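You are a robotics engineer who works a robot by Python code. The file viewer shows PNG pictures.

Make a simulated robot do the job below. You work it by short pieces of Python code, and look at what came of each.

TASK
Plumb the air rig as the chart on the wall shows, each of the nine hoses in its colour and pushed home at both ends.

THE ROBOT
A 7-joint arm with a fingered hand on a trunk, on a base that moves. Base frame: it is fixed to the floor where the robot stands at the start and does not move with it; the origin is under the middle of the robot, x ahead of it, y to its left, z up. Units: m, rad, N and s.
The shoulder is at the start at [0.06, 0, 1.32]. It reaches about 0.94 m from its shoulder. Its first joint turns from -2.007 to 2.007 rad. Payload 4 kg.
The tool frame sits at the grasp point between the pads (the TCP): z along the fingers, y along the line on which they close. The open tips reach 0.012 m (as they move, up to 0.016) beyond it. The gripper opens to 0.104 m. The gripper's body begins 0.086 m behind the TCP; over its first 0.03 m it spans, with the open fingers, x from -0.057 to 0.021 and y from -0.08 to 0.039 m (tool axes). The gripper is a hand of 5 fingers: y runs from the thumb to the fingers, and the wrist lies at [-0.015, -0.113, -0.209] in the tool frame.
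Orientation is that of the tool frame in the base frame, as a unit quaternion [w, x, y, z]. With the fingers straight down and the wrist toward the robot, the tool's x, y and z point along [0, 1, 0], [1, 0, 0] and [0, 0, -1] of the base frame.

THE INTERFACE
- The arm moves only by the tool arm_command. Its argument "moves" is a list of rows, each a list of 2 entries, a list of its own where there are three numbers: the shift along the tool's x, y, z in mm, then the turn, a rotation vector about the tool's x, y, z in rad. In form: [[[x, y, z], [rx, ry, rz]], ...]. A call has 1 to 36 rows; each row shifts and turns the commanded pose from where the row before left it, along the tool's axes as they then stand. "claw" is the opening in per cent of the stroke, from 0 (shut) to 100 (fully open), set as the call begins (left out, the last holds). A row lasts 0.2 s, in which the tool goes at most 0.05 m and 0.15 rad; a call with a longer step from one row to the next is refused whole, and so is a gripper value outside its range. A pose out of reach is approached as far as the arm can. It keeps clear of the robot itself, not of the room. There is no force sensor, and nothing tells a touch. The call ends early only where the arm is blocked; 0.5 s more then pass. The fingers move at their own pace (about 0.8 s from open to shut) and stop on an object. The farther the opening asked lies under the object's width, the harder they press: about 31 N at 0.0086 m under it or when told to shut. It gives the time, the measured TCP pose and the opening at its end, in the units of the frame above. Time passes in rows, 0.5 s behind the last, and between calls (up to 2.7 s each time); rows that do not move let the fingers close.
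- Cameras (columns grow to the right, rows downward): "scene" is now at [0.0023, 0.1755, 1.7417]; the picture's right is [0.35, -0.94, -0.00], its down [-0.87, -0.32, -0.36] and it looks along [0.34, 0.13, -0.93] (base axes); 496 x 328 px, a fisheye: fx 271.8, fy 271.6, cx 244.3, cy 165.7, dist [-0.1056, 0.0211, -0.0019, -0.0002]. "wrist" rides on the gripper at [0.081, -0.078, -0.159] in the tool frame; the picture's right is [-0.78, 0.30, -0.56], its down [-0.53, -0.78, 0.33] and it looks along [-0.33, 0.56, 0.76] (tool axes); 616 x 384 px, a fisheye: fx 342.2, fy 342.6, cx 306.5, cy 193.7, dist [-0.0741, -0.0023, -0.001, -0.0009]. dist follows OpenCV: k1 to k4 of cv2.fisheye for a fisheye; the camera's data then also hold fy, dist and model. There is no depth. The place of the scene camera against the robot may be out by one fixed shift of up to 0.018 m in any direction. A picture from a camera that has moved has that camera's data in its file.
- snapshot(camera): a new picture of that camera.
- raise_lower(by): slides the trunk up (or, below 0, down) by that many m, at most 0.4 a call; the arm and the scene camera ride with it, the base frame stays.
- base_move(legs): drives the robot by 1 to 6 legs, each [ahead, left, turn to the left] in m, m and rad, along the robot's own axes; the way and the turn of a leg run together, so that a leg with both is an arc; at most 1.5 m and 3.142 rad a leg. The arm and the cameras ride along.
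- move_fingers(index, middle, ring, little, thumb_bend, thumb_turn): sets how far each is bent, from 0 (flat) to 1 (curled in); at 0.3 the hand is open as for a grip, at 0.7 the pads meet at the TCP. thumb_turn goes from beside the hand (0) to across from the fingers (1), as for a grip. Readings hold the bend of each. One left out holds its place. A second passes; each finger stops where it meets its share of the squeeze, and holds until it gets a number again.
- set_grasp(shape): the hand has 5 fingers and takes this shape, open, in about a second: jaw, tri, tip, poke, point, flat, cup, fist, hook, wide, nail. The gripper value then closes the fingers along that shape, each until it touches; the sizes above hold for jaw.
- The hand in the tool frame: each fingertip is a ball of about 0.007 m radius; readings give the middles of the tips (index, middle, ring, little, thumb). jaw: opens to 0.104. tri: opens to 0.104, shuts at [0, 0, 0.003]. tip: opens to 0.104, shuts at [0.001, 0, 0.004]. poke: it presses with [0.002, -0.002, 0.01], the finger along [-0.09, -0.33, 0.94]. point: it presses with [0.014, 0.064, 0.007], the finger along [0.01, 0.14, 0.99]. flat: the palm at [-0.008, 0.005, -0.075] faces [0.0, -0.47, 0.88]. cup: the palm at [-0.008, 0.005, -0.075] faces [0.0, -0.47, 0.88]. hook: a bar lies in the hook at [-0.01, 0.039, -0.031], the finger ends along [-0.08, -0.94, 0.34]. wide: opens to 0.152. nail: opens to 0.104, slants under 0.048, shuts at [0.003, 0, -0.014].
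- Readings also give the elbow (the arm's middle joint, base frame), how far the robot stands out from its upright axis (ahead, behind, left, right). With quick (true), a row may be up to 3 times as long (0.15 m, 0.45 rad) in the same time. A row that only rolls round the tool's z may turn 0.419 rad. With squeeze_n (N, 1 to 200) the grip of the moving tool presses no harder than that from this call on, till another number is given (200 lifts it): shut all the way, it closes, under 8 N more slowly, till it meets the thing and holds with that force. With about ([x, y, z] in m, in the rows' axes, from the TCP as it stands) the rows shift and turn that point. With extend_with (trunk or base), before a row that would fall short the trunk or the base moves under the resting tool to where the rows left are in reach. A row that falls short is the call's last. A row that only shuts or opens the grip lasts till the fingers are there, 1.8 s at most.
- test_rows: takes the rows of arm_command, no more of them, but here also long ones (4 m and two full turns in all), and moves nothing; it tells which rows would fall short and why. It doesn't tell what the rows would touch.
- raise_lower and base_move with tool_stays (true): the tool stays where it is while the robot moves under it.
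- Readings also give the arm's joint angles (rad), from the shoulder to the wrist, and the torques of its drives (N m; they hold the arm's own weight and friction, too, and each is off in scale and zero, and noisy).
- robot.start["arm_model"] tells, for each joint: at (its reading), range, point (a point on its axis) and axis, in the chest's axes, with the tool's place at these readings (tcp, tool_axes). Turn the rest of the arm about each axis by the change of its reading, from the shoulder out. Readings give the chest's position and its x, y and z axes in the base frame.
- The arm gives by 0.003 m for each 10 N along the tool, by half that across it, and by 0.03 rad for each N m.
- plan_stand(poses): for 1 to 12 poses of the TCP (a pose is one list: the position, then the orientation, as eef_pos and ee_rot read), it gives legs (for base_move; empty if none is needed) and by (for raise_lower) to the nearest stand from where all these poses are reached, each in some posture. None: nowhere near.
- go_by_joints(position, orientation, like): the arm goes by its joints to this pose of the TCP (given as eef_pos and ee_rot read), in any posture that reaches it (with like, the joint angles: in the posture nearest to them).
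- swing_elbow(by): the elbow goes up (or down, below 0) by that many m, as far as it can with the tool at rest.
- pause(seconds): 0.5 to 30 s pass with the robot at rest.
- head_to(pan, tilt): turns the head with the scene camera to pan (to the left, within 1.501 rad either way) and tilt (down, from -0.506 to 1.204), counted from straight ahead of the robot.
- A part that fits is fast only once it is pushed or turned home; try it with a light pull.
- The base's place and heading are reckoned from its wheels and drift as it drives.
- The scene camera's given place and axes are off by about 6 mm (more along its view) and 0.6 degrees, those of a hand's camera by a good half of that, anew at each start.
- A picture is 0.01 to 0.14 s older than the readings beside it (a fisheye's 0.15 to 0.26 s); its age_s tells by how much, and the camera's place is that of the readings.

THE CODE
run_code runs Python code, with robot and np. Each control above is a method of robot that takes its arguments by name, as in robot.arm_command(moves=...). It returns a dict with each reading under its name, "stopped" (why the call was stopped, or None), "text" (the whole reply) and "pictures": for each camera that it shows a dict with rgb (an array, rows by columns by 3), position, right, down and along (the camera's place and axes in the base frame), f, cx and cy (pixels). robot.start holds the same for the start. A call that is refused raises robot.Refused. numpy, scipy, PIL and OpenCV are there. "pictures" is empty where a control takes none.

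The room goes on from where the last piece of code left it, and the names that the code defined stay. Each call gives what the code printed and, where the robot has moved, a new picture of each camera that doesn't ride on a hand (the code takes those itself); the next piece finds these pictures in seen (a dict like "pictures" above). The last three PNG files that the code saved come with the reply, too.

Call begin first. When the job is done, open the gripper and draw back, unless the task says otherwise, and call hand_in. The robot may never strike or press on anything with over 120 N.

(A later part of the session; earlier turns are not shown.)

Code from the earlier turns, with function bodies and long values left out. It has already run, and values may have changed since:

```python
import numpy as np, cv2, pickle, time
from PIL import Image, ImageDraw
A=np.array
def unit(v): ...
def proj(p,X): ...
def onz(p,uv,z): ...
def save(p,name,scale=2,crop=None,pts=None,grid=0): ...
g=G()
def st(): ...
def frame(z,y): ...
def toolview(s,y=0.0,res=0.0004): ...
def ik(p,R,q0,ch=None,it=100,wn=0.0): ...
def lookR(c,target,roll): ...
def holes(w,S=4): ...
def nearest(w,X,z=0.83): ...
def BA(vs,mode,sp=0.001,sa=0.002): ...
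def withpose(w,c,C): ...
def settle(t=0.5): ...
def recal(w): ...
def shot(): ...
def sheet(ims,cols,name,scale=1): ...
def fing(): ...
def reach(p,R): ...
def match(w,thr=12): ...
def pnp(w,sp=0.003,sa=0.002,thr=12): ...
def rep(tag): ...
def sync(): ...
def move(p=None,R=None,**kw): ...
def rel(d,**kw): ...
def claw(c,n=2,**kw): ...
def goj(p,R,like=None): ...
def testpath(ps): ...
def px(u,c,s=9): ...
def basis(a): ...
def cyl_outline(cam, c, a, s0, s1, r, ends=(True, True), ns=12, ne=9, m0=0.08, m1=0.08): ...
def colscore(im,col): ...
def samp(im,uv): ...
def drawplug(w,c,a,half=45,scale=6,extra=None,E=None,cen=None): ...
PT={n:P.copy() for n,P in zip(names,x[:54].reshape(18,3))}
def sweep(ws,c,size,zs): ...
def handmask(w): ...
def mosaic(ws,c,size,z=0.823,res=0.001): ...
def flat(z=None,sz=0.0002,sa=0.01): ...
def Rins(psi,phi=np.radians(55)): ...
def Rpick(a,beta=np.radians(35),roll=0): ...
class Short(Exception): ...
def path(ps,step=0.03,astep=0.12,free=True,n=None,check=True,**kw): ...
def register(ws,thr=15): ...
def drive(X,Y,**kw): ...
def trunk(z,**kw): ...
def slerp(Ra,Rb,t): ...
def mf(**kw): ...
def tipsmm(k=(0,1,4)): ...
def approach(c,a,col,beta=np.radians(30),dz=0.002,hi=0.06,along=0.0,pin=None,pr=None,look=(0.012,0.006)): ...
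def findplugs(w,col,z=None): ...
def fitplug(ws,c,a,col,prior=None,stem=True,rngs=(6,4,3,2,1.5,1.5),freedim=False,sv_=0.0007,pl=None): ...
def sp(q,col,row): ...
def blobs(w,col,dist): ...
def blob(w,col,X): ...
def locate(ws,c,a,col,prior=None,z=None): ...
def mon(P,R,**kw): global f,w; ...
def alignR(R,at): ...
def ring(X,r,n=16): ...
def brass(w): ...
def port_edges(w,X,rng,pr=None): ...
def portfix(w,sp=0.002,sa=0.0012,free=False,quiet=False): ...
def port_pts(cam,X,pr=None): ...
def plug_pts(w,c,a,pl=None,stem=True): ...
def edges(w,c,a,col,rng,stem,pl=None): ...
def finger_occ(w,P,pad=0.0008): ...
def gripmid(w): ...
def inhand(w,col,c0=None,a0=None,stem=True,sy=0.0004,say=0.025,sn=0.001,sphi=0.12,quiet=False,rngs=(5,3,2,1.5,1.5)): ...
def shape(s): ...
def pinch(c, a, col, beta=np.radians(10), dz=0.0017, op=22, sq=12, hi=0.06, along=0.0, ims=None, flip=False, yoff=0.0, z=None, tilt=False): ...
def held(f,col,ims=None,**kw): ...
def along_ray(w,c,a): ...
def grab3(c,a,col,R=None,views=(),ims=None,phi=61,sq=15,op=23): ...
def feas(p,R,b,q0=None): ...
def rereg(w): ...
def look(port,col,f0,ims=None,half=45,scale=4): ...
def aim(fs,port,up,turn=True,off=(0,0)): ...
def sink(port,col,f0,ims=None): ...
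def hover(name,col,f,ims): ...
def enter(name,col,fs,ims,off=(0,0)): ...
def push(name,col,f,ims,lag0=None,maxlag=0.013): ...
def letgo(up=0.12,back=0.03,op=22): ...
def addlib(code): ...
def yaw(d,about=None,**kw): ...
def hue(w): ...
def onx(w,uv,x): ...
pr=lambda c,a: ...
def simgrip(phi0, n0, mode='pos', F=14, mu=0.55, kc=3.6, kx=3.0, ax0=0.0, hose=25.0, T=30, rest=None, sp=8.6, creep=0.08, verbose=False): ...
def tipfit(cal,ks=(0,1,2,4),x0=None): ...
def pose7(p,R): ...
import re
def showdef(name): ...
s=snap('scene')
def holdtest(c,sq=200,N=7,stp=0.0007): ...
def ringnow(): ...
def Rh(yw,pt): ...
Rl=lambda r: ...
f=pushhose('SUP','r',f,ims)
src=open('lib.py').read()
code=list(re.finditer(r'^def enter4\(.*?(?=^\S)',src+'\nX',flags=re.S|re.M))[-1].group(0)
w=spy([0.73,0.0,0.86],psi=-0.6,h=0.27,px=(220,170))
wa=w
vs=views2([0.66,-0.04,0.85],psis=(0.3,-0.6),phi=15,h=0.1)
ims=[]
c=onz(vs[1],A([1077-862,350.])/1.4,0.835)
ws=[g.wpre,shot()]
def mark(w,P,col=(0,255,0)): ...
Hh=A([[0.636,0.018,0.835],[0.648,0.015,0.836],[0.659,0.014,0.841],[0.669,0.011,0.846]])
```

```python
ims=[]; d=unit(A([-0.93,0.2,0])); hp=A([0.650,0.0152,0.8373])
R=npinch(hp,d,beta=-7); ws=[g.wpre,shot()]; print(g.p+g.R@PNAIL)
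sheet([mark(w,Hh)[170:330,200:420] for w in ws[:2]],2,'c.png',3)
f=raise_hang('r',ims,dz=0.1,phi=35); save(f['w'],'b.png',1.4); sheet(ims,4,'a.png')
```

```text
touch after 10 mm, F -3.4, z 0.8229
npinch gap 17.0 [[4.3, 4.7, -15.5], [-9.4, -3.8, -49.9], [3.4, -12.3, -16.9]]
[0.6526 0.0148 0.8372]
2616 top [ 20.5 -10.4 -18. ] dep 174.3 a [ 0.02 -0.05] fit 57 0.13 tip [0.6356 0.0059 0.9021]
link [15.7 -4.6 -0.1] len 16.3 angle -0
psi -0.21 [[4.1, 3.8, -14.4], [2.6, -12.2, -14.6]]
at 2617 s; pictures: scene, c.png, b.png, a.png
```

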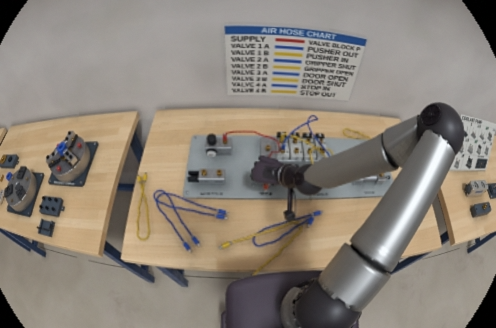

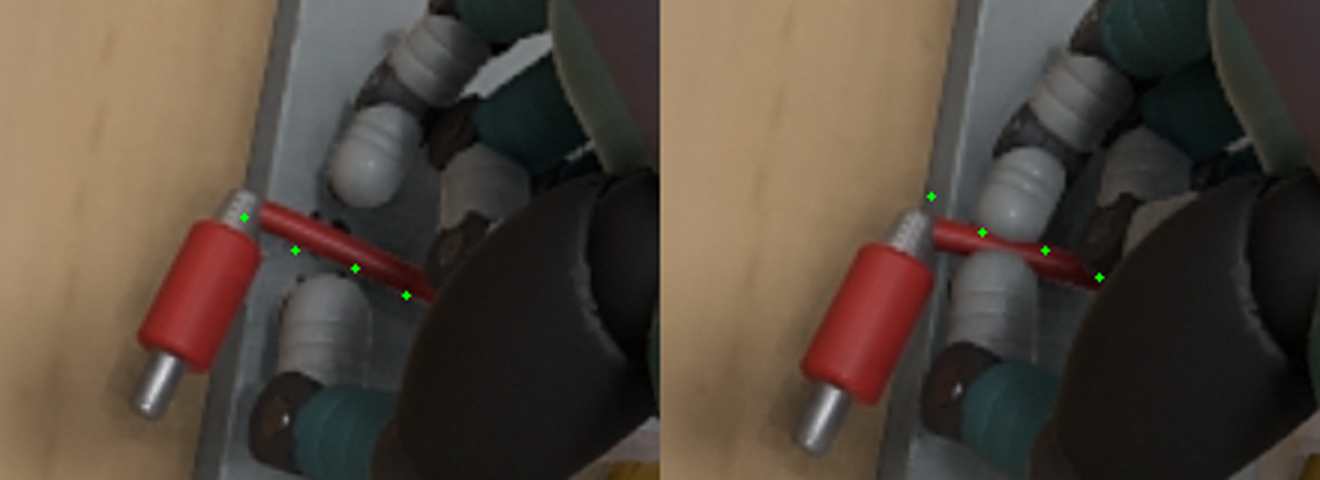

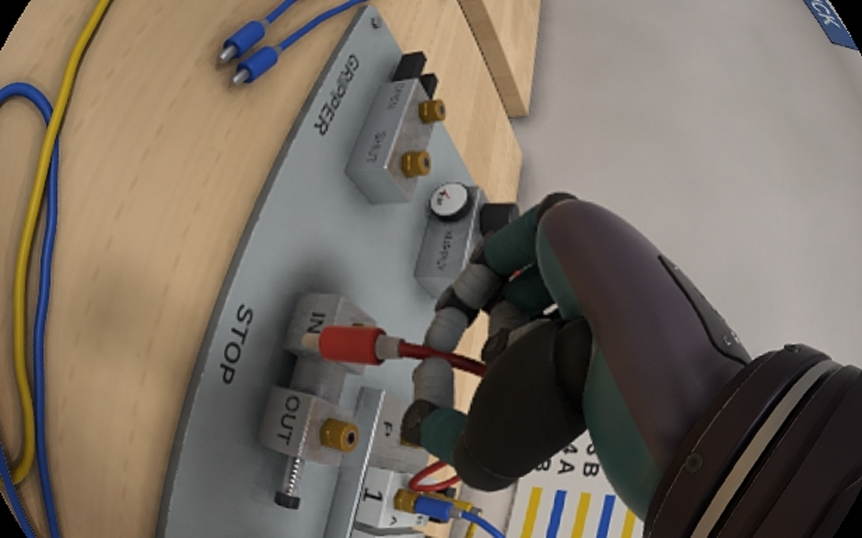

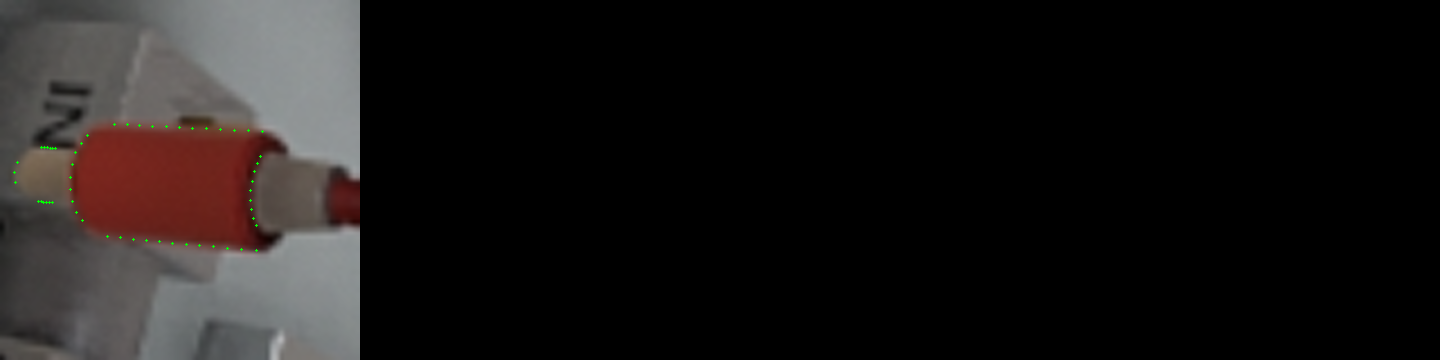

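```python
ims=[]; R=Rins(-0.55,np.radians(57)); p1,_=hangpose('P',f,R,0.025)
ps=[(A([0.68,0.05,1.08]),Rins(0.0,np.radians(40))),(A([0.80,0.07,1.12]),Rins(0.2,np.radians(45))),(A([0.88,0.04,1.07]),Rins(0.0,np.radians(50))),(p1+[0,0.005,0.05],R),(p1,R)]
print(testpath(ps)); ws=[]
for q in ps[:4]:
    path([q],step=0.02,check=False); ws.append(shot()); print(g.last['joint torques'])
sheet(ws,2,'b.png',1.4)
```

```text
(True, 'every row is in reach')
[0.24, -11.62, 5.36, -4.31, 0.04, -0.94, 0.03]
[0.33, -16.67, 7.87, -3.59, 0.31, -0.92, 0.05]
[0.27, -18.93, 7.8, -3.56, 0.17, -1.0, 0.03]
[0.37, -19.59, 2.74, -5.17, -0.18, -1.12, 0.03]
at 2632 s; pictures: scene, b.png
```

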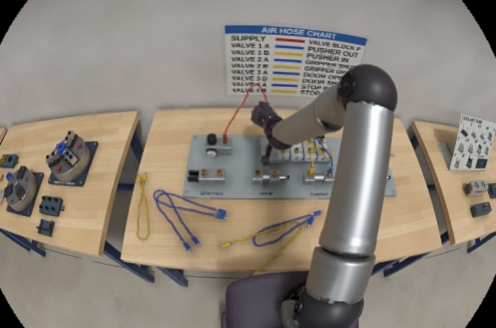

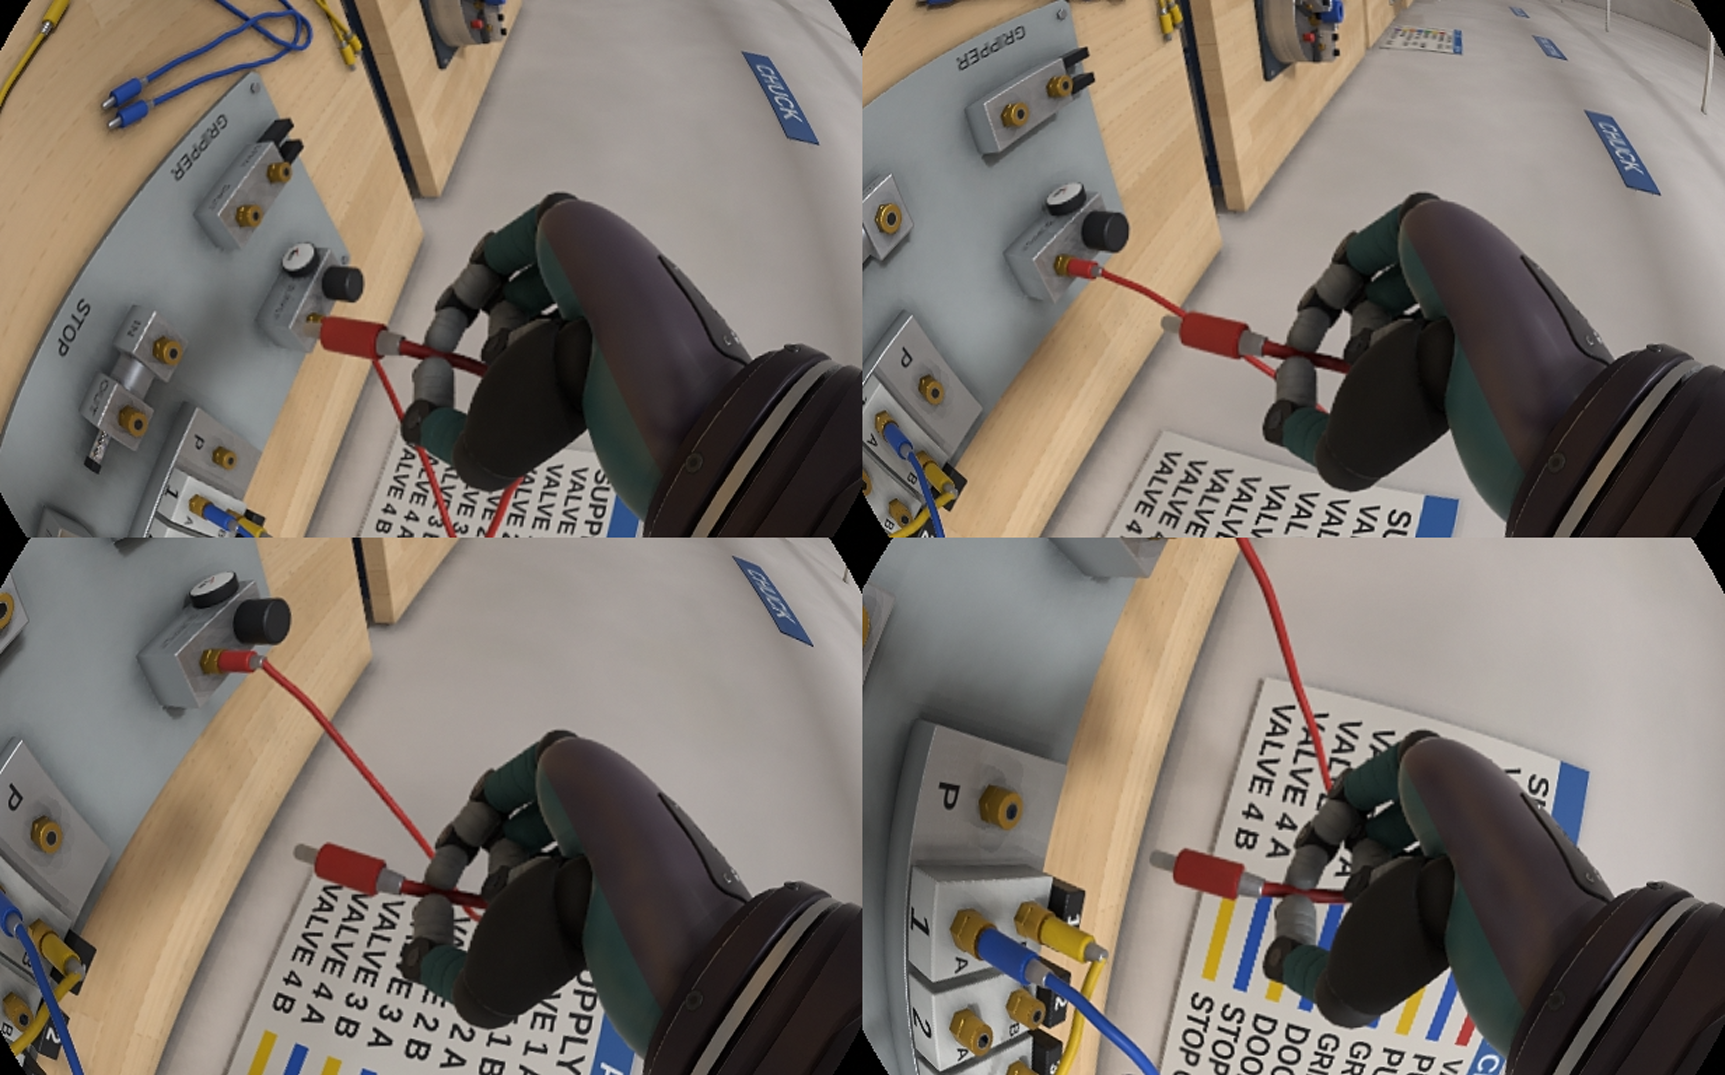

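```python
ims=[]; path([ps[4]],step=0.012,check=False); settle(1.5); f=hang('r',f['top'],ims,fix=True,port=PT['P']); linkinfo(f,0.0065)
f=enter4('P','r',f,ims); f=pushhose('P','r',f,ims)
sheet(ims,5,'a.png'); save(f['w'],'b.png',1.4)
```

```text
2639 top [ 19.1 -10.3 -14.6] dep 177.6 a [ 0.05 -0.01] fit 57 0.12 tip [ 4.3 -1.4 25.3]
link [12.9 -3.6  4.9] len 14.3 angle 21
2642 top [ 18.7  -9.7 -13.4] dep 179.1 a [ 0.03 -0.01] fit 57 0.16 tip [-2.2  1.7  4.2]
2644 top [ 19.  -10.1 -14.2] dep 178.1 a [ 0.05 -0.  ] fit 56 0.16 tip [-3.7  1.3  5.7]
2646 top [ 19.  -10.  -14.2] dep 178.1 a [ 0.04 -0.  ] fit 55 0.15 tip [-3.9  1.2  5.6]
2648 top [ 19.1 -10.1 -14.5] dep 177.8 a [ 0.04 -0.  ] fit 55 0.15 tip [-4.1  1.2  5.7]
2650 top [ 19.  -10.1 -14.3] dep 178.0 a [ 0.04 -0.  ] fit 56 0.16 tip [-4.1  1.2  5.7]
2651 top [ 19.  -10.  -14.3] dep 178.0 a [ 0.04 -0.  ] fit 55 0.16 tip [-4.1  1.2  5.7]
2653 top [ 19.1 -10.1 -14.4] dep 177.9 a [ 0.04 -0.  ] fit 56 0.16 tip [-4.1  1.2  5.7]
  try 0 b 6.3 db 6.4 [0.2 0.6 3.3]
   ex 2.0 up(on axis) -0.7 tip [-4.   0.7  1. ] a [ 0.06 -0.01] F [-0.5 -0.1  0.4]
   ex 4.5 up(on axis) -2.5 tip [-4.7  0.7 -0.5] a [0.05 0.02] F [-0.4  0.  -1.4]
   ex 7.0 up(on axis) -3.1 tip [-4.3  0.6 -1.3] a [0.07 0.01] F [-0.8 -0.2 -2.7]
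   ex 9.5 up(on axis) -5.5 tip [-4.6  0.5 -3.6] a [ 0.07 -0.01] F [-0.9 -0.1 -2.5]
IN P
2660 gap 6.3 scan 6.6 dz 0.8 a [ 0.01 -0.  ] fit 42 50 grip-c [ 5.1  0.  34.1] tq -18.3
2661 gap 5.1 scan 5.2 dz 0.8 a [0.03 0.02] fit 41 48 grip-c [ 4.3  0.2 33.2] tq -17.12
   F [-0.9 -0.1 -4.6] [[3.4, 3.4, -14.0], [2.6, -12.2, -14.6]]
2663 gap 4.4 scan 4.4 dz 0.8 a [ 0.04 -0.01] fit 40 48 grip-c [ 3.9  1.2 32.2] tq -16.11
   F [-0.5 -0.  -6.4] [[3.4, 3.4, -14.0], [3.3, -11.3, -15.4]]
2666 gap 3.4 scan 3.4 dz 1.2 a [ 0.07 -0.02] fit 41 50 grip-c [ 5.7  1.  29.7] tq -14.87
   F [-0.5 -0.  -8. ] [[3.4, 3.4, -14.0], [3.3, -11.3, -15.4]]
2668 gap 3.0 scan 2.6 dz 1.0 a [ 0.09 -0.05] fit 35 47 grip-c [ 6.2  0.1 28.3] tq -15.47
   F [-2.4  0.  -6.4] [[3.4, 3.4, -14.0], [3.3, -11.3, -15.4]]
2670 gap 3.4 scan 3.0 dz 0.8 a [ 0.12 -0.04] fit 38 47 grip-c [ 8.4 -1.1 25.1] tq -15.91
   F [-2.6 -0.3 -5.6] [[4.0, 2.4, -13.6], [3.3, -11.3, -15.4]]
2672 gap 3.3 scan 3.0 dz 0.6 a [ 0.09 -0.03] fit 34 45 grip-c [ 9.1 -0.9 22.6] tq -17.01
   F [-2.3 -0.3 -3.9] [[3.8, 3.3, -14.7], [3.7, -10.6, -16.7]]
2674 gap 3.4 scan 3.0 dz 0.6 a [ 0.12 -0.04] fit 36 44 grip-c [10.6 -1.7 18.3] tq -17.4
   F [-2.7  0.1 -3.2] [[4.8, 2.2, -15.8], [3.3, -8.2, -16.6]]
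2676 gap 3.7 scan 3.6 dz 0.0 a [ 0.07 -0.04] fit 32 44 grip-c [12.6 -2.1 16.3] tq -17.09
   F [-0.5  0.1 -5.1] [[4.8, 2.2, -15.8], [3.3, -8.2, -16.6]]
2678 gap 3.9 scan 3.8 dz 0.0 a [ 0.08 -0.02] fit 27 44 grip-c [13.1 -2.4 14.2] tq -16.65
   F [-3.4 -0.4 -3.9] [[4.9, 1.7, -15.0], [3.0, -7.5, -17.0]]
2680 gap 4.1 scan 3.8 dz 0.0 a [ 0.1  -0.02] fit 34 42 grip-c [15.5 -2.3 11.7] tq -15.78
   F [-1.1 -0.2 -6.6] [[4.9, 1.7, -15.0], [3.0, -7.5, -17.0]]
P NOT home
at 2680 s; pictures: scene, a.png, b.png
```

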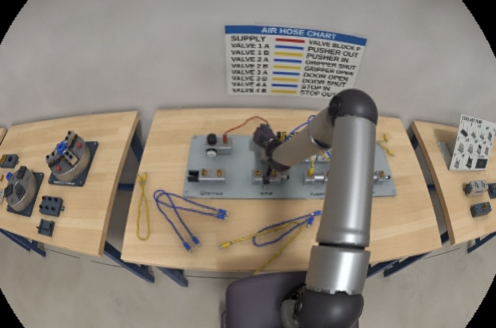

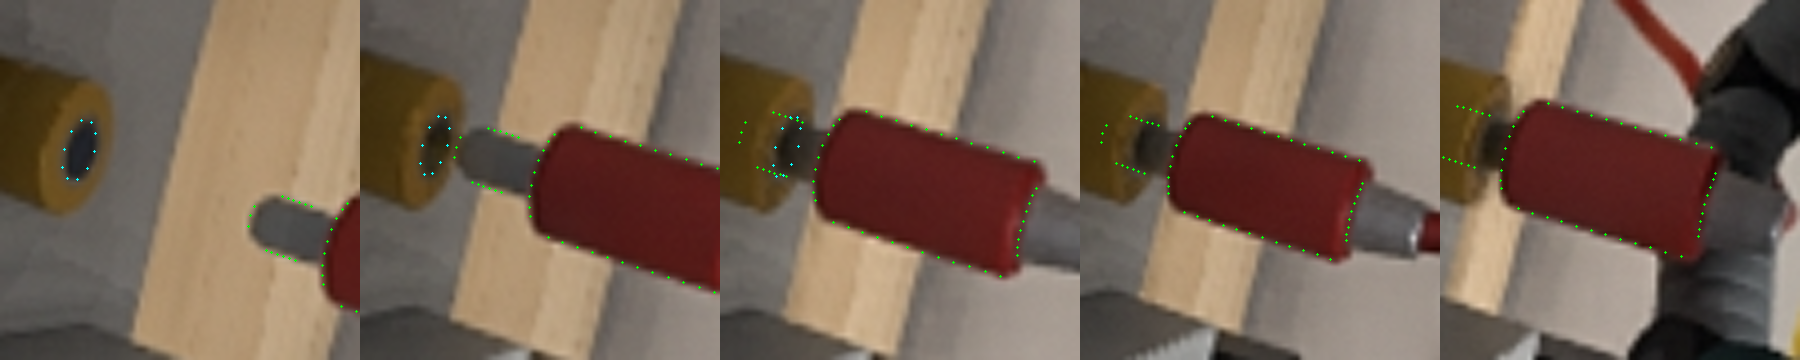

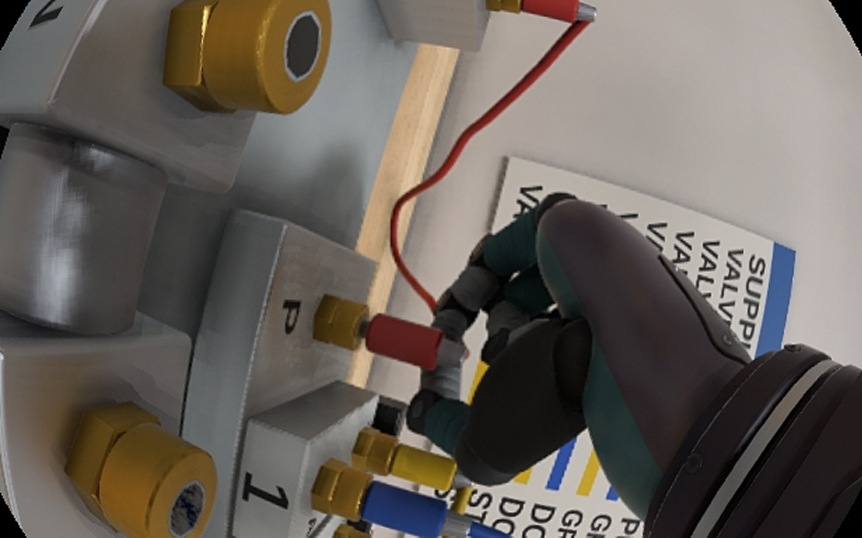

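```python
claw(26,3); move(g.cp+[0,0,0.03],None,step=0.008,check=False); move(g.cp-g.cR[:,2]*0.04+[0,0,0.02],None,step=0.012)
ims=[]; f=push2('P','r',-1.05,phi=54,ims=ims,pull=0,hi=0.03)
sheet(ims,5,'a.png'); save(f['w'],'b.png',1.4)
```

```text
2690 gap 4.1 scan 4.0 dz 0.2 a [ 0.04 -0.01] fit 30 47 grip-c [-11.5  23.3  22.8] tq -21.1
2692 gap 5.0 scan 4.8 dz 0.0 a [ 0.08 -0.06] fit 38 25 grip-c [ 3.3 -1.9  1.9] tq -21.14
2694 gap 5.0 scan 4.8 dz 1.2 a [ 0.09 -0.04] fit 36 22 grip-c [ 2.5 -1.5  1.7] tq -21.09
centred to [ 0.2 -0.5  0.2]
2696 gap 4.8 scan 5.4 dz 0.0 a [0.02 0.05] fit 26 29 grip-c [-0.1  2.   1.6] tq -20.55
   F [ 1.1 -2.9 -1.1] [[2.9, 11.1, -12.9], [-9.5, -2.5, -58.4], [3.7, -12.5, -15.5]]
2698 gap 4.6 scan 5.2 dz 0.6 a [0.04 0.04] fit 26 23 grip-c [0.8 1.3 0.7] tq -11.55
   F [ -4.5  -2.7 -12.5] [[2.9, 11.1, -12.9], [-8.4, -1.7, -59.6], [2.2, -11.4, -16.3]]
2700 gap 1.1 scan 1.2 dz 0.4 a [0.03 0.03] fit 25 19 grip-c [-0.5  1.6 -0.1] tq -11.1
   F [ -9.4  -2.1 -10.2] [[3.6, 12.1, -11.7], [-8.4, -1.7, -59.6], [2.6, -11.1, -16.4]]
2704 gap 1.2 scan 1.6 dz -0.4 a [0.02 0.02] fit 31 36 grip-c [-10.6  20.3  19.7] tq -20.78
P HOME no pull test
at 2704 s; pictures: scene, a.png, b.png
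```

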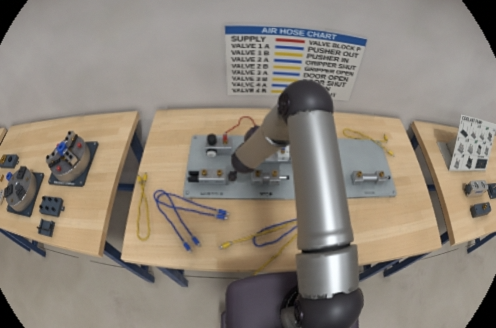

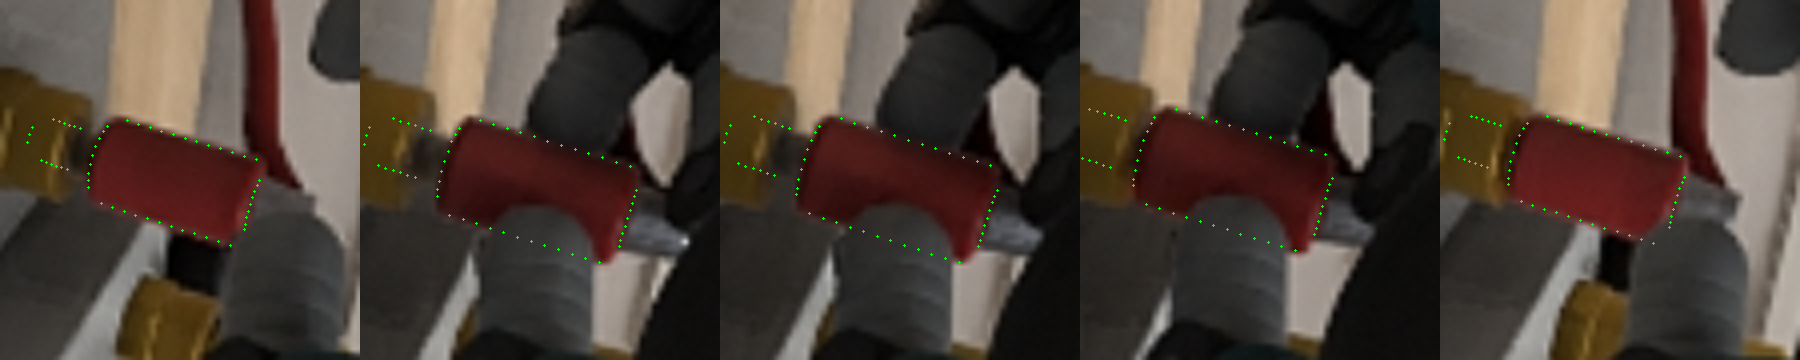

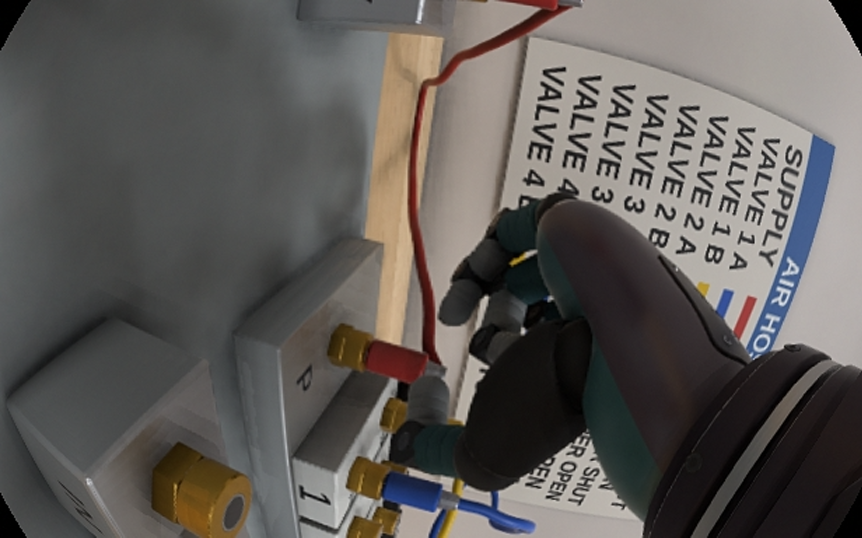

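```python
move(g.cp-g.cR[:,2]*0.04+[0,0,0.03],None); fly([0.66,0.08,1.12],Rins(-0.9,0.2)); drive(0.15,0.16)
goodpose([0.66,0.1,1.12],Rins(-1.0,0.1))
addlib('''
def regfix(ws):
    # re-register from the brass fittings seen in some wrist pictures
    for it in range(2):
        D=[]
        for w in ws:
            q=portfix(w,sp=0.006,quiet=True)
            if q['nfix']>15: D.append(q['tp']-w['tp'])
        d=np.mean(D,0)*[1,1,0]; print('regfix',len(D),(A(D)*1000).round(1).tolist())
        g.off=g.off+d; g.cp=g.cp+d; upd(g.last)
        ws=[dict(withpose(w,w['position']+d,camR(w)),tp=w['tp']+d) for w in ws]
''')
w1=over(0.70,0.18,1.16,-0.9); w2=over(0.72,0.02,1.16,-0.9); register([w1,w2],thr=22); w3=shot(); q=portfix(w3)
look_top([0.58,0.31],size=(0.46,0.4),res=0.0005,h=0.33,px=(230,150)); save(wa,'a.png',1.5)
```

```text
chest [0.1531 0.1556 1.2199]
posture [ 0.43  0.28  0.14  1.99  0.86  0.53 -1.6 ]
register [1, 3] [-1.1 -4.3 -0.5 -0.7] cost 0.2
portfix 24 25 [-0.1 -0.5  0.  -0.   0.  -0.6] sd [0.2 0.3 2. ]
at 2723 s; pictures: scene, b.png, a.png
```

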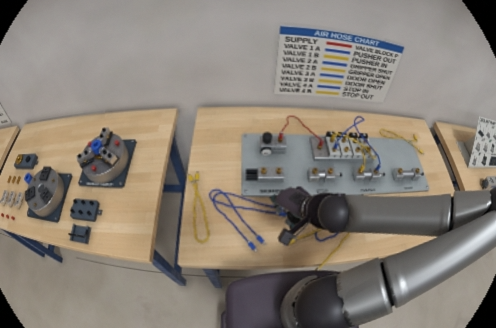

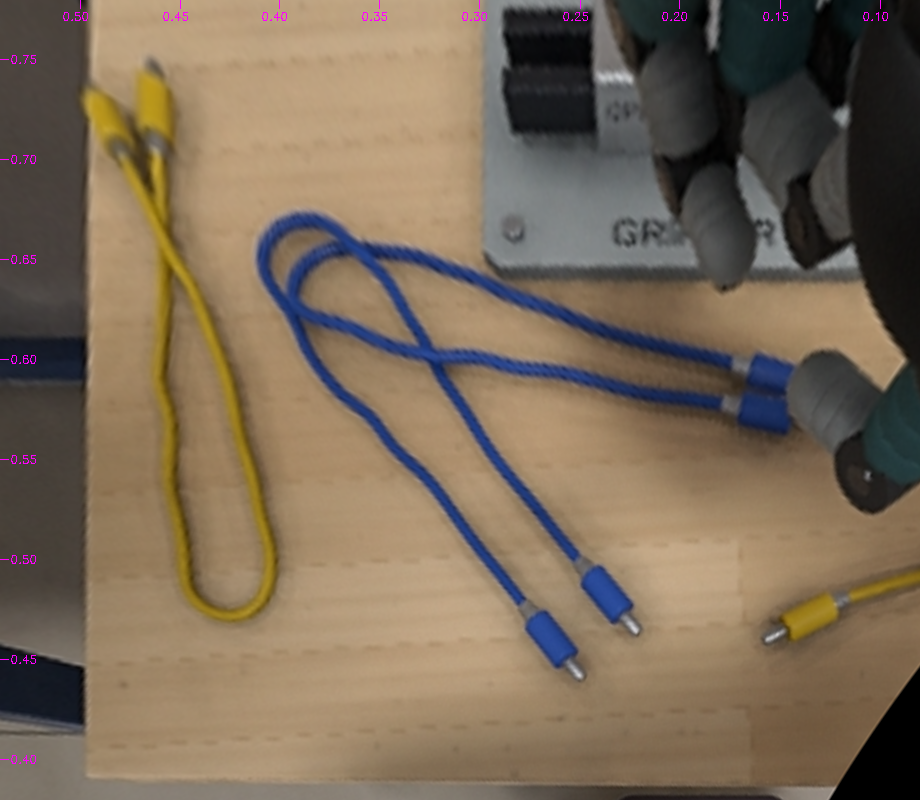

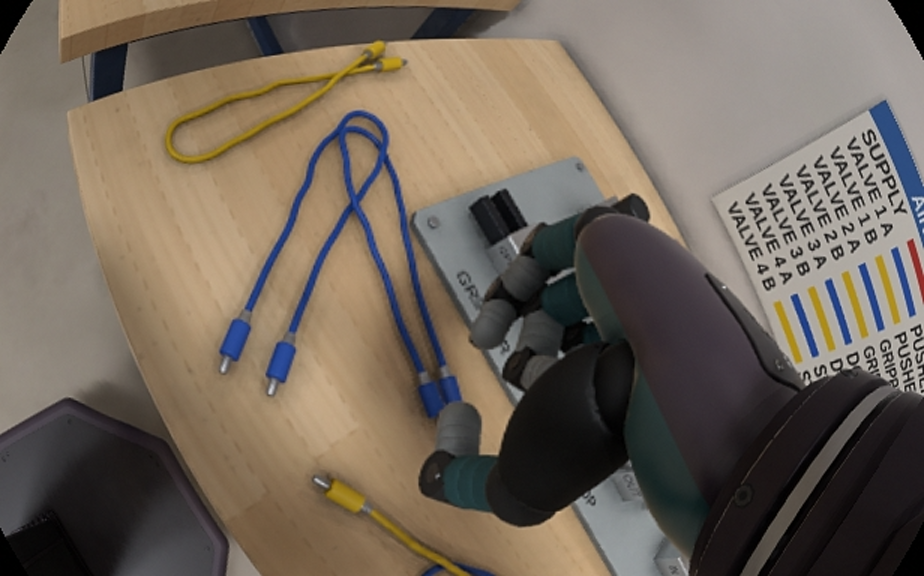

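```python
import time
src=open('lib.py').read()
for n in ['npinch','raise_hang','hangpose','linkinfo']:
    showdef(n)
```

```text
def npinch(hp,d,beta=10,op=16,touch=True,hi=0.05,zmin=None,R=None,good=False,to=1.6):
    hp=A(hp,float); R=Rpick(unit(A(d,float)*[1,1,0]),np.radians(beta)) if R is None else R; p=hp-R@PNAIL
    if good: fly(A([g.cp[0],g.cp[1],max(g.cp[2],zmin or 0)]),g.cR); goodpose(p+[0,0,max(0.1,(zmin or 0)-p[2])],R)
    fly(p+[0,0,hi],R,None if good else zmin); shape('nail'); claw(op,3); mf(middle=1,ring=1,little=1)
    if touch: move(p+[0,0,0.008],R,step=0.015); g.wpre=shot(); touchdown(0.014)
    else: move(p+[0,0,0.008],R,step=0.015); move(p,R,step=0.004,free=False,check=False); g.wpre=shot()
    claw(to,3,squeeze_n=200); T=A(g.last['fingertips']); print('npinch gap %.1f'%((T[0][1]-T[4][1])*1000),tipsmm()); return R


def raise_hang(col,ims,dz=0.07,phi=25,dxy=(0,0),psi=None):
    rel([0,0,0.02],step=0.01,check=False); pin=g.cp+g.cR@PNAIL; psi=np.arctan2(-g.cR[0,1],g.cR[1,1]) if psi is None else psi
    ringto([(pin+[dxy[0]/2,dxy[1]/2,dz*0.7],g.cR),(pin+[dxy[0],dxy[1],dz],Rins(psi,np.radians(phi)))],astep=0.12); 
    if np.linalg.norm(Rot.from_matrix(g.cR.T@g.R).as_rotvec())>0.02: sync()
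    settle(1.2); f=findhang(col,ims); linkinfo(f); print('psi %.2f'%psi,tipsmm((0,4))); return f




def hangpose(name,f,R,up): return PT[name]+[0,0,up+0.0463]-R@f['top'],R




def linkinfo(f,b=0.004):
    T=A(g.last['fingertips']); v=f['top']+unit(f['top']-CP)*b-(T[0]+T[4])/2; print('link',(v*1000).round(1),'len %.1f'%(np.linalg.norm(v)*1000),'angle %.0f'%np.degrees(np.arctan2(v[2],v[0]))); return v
at 2723 s; pictures: none, as the robot has not moved
```

```python
for n in ['enter4','pushhose']:
    showdef(n)
```

```text
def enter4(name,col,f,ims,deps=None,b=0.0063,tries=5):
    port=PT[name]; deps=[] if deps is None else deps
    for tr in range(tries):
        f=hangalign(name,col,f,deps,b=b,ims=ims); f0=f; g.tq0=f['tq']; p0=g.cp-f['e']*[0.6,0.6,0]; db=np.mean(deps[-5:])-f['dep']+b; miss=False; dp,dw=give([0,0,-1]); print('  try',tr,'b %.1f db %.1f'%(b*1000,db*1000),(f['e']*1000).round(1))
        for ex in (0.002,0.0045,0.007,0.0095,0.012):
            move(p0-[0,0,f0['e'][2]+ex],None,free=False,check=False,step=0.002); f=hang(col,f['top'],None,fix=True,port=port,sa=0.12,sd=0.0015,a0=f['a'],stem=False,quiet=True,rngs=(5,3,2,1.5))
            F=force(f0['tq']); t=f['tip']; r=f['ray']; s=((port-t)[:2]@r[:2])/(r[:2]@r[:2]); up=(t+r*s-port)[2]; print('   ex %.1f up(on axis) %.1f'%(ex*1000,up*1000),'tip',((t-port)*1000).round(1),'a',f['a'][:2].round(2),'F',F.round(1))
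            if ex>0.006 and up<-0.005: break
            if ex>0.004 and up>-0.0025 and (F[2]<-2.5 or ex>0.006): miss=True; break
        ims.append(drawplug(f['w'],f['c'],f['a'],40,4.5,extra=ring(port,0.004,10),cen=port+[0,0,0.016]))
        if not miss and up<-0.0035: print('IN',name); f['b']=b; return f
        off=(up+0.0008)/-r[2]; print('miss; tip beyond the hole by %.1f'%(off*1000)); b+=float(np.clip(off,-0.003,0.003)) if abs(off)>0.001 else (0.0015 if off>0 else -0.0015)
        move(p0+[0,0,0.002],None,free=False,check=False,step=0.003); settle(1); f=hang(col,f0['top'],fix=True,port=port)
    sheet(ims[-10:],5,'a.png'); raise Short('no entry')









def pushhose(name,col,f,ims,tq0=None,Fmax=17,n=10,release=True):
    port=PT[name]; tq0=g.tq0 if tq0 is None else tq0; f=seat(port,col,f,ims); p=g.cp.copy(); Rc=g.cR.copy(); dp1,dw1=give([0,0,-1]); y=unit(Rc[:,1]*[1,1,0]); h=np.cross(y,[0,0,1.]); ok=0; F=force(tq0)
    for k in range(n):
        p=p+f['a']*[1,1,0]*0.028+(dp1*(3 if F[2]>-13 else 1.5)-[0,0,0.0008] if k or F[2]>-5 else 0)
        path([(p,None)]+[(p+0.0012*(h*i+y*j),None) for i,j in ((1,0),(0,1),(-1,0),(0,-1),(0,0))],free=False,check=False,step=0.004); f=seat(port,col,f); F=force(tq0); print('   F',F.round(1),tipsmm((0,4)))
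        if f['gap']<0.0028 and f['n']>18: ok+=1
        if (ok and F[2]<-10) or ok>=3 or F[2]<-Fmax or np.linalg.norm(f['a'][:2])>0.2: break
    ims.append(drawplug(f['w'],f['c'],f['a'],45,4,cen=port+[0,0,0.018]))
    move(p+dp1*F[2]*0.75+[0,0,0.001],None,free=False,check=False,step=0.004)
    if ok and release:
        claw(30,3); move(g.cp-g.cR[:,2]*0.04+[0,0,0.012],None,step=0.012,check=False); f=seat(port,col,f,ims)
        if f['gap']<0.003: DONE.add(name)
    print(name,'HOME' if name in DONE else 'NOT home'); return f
at 2723 s; pictures: none, as the robot has not moved
```

```python
for n in ['hang','hangalign','findhang','look_top','ringto','letgo']:
    showdef(n)
```

```text
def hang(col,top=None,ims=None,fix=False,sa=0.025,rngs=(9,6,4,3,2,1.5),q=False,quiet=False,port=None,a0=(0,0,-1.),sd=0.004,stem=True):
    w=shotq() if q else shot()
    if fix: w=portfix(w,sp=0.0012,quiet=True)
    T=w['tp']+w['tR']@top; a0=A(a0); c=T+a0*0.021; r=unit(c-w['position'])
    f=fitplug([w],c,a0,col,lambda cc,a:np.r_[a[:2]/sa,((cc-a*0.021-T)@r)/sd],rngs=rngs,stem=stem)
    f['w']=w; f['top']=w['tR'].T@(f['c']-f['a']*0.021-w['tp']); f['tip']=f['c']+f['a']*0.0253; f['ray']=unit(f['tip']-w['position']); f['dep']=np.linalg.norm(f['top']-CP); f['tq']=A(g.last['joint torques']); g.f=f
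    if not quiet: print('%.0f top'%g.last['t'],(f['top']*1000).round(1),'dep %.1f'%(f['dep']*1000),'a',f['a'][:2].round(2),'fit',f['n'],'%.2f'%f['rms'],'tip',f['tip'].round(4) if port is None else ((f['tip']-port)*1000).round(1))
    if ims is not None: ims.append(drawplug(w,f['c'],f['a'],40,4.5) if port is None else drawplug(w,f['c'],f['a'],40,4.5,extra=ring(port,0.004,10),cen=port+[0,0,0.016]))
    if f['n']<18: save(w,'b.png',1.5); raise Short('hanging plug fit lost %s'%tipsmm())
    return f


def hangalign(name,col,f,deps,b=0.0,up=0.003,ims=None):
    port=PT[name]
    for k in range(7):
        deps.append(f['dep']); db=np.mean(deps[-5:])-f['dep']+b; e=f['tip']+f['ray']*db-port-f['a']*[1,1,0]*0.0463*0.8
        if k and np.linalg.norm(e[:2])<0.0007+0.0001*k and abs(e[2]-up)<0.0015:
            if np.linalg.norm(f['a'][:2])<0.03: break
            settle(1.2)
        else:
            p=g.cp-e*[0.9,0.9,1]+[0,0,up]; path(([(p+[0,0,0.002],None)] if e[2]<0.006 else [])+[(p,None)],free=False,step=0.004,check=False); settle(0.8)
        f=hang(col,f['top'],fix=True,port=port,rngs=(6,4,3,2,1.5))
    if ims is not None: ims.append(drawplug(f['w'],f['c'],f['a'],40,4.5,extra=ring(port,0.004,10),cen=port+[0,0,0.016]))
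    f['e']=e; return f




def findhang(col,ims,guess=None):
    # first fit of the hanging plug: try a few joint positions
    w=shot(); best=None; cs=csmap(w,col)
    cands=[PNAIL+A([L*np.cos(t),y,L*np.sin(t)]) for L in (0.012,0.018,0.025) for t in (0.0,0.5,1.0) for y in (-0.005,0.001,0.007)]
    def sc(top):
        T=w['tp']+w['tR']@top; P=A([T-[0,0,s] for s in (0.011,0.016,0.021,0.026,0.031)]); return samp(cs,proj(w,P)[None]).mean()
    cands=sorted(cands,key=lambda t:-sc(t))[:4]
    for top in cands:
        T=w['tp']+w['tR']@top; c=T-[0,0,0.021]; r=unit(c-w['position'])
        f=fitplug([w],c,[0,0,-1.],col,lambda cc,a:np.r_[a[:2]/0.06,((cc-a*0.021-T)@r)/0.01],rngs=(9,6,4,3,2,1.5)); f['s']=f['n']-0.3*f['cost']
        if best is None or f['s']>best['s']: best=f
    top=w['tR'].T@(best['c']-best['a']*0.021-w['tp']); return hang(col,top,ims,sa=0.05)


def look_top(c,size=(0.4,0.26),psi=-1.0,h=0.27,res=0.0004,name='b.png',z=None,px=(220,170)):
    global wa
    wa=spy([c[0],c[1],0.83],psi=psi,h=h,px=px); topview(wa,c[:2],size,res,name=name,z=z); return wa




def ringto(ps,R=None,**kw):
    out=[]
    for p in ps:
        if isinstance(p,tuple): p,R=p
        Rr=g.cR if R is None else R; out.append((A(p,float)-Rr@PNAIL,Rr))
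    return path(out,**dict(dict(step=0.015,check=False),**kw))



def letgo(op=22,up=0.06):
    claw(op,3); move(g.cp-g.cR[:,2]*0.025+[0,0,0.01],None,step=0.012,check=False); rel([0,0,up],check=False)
at 2723 s; pictures: none, as the robot has not moved
```

```python
for n in ['spy','topview','Rins','Rpick','touchdown','hosetrace','hosept','goodpose','postures','testpath','fly','seat']:
    showdef(n)
```

```text
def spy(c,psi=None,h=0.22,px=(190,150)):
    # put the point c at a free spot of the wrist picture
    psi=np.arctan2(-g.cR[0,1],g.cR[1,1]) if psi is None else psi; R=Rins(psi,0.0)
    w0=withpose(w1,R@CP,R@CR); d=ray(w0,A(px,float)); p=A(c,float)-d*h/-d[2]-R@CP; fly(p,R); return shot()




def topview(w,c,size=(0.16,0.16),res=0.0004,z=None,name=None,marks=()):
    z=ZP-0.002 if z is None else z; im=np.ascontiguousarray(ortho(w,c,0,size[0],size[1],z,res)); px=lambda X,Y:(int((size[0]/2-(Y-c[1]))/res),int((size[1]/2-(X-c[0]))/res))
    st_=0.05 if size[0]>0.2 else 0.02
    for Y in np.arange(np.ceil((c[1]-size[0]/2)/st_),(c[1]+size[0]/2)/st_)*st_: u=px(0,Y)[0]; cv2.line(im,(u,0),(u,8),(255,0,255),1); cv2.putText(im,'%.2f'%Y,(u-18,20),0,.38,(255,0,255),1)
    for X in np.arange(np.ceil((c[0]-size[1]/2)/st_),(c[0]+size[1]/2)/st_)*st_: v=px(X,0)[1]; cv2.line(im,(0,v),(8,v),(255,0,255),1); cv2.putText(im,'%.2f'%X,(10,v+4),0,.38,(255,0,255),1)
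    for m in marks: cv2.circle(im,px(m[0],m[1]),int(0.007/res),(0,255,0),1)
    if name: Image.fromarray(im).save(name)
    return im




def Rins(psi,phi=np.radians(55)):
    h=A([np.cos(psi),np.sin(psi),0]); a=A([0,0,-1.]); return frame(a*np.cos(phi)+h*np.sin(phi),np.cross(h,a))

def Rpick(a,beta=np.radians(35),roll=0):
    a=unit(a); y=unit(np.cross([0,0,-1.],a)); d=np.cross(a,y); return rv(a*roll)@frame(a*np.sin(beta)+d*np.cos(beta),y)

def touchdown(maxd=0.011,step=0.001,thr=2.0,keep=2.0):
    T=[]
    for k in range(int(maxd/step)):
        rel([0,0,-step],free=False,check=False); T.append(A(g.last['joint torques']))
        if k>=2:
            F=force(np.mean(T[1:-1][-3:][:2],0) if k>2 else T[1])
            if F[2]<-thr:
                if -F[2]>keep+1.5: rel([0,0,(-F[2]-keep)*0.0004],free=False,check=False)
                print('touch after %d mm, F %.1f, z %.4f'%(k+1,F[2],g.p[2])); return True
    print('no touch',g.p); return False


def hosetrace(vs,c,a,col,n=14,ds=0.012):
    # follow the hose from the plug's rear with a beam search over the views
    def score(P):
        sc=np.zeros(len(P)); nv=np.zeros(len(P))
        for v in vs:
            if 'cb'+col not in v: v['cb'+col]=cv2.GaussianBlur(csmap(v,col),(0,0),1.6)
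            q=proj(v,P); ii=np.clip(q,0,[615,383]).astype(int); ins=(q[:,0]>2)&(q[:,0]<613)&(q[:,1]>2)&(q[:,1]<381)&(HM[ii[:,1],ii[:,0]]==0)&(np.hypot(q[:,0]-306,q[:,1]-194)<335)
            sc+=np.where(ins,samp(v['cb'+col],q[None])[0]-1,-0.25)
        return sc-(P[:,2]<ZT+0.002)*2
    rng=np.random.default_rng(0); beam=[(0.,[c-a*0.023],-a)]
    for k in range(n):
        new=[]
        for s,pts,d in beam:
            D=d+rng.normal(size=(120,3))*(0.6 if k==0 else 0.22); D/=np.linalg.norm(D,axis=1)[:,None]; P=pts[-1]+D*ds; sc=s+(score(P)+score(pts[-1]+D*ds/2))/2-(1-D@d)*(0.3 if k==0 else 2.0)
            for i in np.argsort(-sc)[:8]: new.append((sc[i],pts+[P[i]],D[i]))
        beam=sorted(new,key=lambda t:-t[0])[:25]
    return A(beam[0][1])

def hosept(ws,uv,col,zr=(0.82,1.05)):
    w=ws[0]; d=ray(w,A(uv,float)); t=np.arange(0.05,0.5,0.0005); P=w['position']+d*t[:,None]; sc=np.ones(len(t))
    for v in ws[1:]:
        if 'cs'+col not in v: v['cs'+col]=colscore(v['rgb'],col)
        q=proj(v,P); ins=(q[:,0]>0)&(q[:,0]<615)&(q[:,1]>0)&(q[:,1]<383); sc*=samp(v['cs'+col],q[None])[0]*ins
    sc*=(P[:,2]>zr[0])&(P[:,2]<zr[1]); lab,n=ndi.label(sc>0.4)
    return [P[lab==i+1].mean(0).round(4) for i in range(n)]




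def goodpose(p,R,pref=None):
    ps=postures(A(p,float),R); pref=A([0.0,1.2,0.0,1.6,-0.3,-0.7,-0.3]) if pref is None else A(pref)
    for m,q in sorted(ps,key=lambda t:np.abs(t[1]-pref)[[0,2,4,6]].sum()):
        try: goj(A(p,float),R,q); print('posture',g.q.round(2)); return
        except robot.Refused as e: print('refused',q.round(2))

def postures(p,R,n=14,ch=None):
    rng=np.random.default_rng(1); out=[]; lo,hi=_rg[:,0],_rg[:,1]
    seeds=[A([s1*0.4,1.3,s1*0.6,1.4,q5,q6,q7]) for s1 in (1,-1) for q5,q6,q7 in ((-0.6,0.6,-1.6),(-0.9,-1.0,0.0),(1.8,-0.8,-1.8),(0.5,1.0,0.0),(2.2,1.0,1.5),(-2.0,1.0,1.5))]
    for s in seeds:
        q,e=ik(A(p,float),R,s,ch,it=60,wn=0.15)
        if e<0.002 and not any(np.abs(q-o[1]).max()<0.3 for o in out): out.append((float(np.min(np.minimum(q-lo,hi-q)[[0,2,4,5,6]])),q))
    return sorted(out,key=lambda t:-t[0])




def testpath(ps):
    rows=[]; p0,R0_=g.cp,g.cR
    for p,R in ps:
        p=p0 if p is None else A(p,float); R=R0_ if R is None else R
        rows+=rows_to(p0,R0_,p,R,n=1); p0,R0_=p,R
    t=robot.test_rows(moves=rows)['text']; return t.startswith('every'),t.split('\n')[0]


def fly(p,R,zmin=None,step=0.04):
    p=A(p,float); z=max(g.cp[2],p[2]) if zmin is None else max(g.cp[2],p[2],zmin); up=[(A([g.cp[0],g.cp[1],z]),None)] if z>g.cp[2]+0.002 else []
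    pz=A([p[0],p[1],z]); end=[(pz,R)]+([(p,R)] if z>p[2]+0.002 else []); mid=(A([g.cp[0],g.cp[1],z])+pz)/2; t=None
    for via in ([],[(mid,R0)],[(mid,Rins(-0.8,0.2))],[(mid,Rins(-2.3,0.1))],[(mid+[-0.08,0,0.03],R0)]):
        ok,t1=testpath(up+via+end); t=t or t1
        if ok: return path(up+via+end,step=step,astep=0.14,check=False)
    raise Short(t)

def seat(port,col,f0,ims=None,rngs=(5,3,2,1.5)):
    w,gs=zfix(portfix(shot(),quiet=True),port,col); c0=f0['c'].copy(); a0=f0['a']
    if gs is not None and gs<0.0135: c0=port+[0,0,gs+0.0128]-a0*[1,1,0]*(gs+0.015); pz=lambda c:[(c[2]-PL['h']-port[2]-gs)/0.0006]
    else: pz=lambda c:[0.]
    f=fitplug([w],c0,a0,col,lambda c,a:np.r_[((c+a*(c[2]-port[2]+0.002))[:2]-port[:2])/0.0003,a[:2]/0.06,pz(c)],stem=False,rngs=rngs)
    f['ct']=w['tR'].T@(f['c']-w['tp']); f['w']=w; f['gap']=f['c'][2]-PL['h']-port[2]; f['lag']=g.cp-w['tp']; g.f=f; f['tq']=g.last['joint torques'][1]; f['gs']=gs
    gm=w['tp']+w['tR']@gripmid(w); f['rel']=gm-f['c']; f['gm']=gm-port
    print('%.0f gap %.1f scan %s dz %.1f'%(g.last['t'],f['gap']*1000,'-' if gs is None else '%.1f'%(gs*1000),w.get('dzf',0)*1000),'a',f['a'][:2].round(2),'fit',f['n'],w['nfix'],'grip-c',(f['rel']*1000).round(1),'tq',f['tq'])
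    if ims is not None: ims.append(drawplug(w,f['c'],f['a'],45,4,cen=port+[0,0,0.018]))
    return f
at 2723 s; pictures: none, as the robot has not moved
```

```python
for n in ['push2','regall','drive','trunk','move','path']:
    showdef(n)
s=shot('scene') if 'cam' in shot.__code__.co_varnames or True else None
save(s,'a.png',2.5)
topview(wa,(0.6,0.27),(0.5,0.5),0.0005,name='b.png')
```

```text
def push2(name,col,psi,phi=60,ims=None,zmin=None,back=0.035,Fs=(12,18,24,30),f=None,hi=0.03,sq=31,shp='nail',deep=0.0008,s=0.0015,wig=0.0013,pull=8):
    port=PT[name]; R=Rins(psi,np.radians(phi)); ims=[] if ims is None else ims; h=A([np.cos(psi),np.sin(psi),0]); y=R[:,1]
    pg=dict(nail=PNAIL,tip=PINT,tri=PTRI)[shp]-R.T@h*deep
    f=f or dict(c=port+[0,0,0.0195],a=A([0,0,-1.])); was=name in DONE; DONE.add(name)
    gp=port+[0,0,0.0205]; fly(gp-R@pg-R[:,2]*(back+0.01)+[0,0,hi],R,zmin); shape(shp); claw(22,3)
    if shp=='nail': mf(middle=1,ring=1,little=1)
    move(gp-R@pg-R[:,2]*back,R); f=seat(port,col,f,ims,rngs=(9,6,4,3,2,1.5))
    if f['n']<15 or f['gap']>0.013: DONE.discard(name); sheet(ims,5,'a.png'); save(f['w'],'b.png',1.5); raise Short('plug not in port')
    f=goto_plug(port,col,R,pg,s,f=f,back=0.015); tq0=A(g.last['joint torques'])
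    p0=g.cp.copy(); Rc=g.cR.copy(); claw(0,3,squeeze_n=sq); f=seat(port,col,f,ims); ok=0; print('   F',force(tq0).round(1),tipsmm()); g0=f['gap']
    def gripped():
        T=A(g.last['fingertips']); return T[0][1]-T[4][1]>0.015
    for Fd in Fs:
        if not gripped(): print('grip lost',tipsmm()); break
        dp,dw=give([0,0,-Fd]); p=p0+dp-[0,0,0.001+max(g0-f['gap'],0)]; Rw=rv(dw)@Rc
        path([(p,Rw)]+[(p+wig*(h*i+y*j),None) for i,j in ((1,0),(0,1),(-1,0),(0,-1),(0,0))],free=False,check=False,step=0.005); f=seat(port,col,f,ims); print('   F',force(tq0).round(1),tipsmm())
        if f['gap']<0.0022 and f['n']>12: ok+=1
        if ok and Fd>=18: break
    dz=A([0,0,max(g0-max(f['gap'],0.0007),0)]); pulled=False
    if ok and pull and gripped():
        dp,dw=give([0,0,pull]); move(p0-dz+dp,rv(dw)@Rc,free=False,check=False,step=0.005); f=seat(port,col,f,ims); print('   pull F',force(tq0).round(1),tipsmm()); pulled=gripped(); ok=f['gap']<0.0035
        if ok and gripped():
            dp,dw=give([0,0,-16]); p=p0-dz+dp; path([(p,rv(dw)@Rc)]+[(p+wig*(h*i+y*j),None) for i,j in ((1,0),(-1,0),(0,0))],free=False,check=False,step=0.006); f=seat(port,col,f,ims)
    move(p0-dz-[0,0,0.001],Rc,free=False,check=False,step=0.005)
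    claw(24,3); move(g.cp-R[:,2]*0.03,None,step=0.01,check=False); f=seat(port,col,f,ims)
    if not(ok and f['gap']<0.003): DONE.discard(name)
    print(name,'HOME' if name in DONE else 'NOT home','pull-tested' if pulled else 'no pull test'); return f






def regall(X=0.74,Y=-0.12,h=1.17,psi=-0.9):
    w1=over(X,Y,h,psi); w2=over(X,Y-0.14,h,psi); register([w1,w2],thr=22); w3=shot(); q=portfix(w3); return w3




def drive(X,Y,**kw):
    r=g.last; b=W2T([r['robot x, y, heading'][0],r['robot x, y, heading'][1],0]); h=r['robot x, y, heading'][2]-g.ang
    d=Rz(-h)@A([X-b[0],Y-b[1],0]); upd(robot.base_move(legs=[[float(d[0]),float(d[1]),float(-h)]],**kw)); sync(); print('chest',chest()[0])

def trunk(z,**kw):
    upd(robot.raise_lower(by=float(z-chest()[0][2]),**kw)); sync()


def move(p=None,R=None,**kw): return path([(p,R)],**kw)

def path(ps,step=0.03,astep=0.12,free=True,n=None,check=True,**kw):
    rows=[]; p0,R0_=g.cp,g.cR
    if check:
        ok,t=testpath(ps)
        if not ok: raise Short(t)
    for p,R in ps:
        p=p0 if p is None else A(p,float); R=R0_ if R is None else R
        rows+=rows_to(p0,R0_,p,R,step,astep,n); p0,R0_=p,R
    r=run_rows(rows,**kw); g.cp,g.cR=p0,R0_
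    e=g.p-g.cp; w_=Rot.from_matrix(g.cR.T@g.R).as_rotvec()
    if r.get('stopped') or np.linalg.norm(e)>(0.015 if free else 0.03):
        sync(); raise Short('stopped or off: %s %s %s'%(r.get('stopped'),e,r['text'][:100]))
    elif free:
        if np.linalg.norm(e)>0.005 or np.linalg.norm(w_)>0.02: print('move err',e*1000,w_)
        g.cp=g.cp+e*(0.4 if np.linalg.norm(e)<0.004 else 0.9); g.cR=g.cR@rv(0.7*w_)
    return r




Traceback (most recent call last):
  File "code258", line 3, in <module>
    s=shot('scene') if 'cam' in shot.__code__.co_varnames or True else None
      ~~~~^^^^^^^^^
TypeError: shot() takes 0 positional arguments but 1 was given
at 2723 s; pictures: none, as the robot has not moved
```

```python
def scene(name='a.png',k=2.5):
    s=robot.snapshot(camera='scene')['pictures']['scene']; Image.fromarray(s['rgb']).resize((int(496*k),int(328*k)),Image.LANCZOS).save(name); return s
s=scene()
topview(wa,(0.6,0.27),(0.5,0.5),0.0005,name='b.png')
save(wa,'c.png',2)
```

```text
at 2723 s; pictures: a.png, b.png, c.png
```

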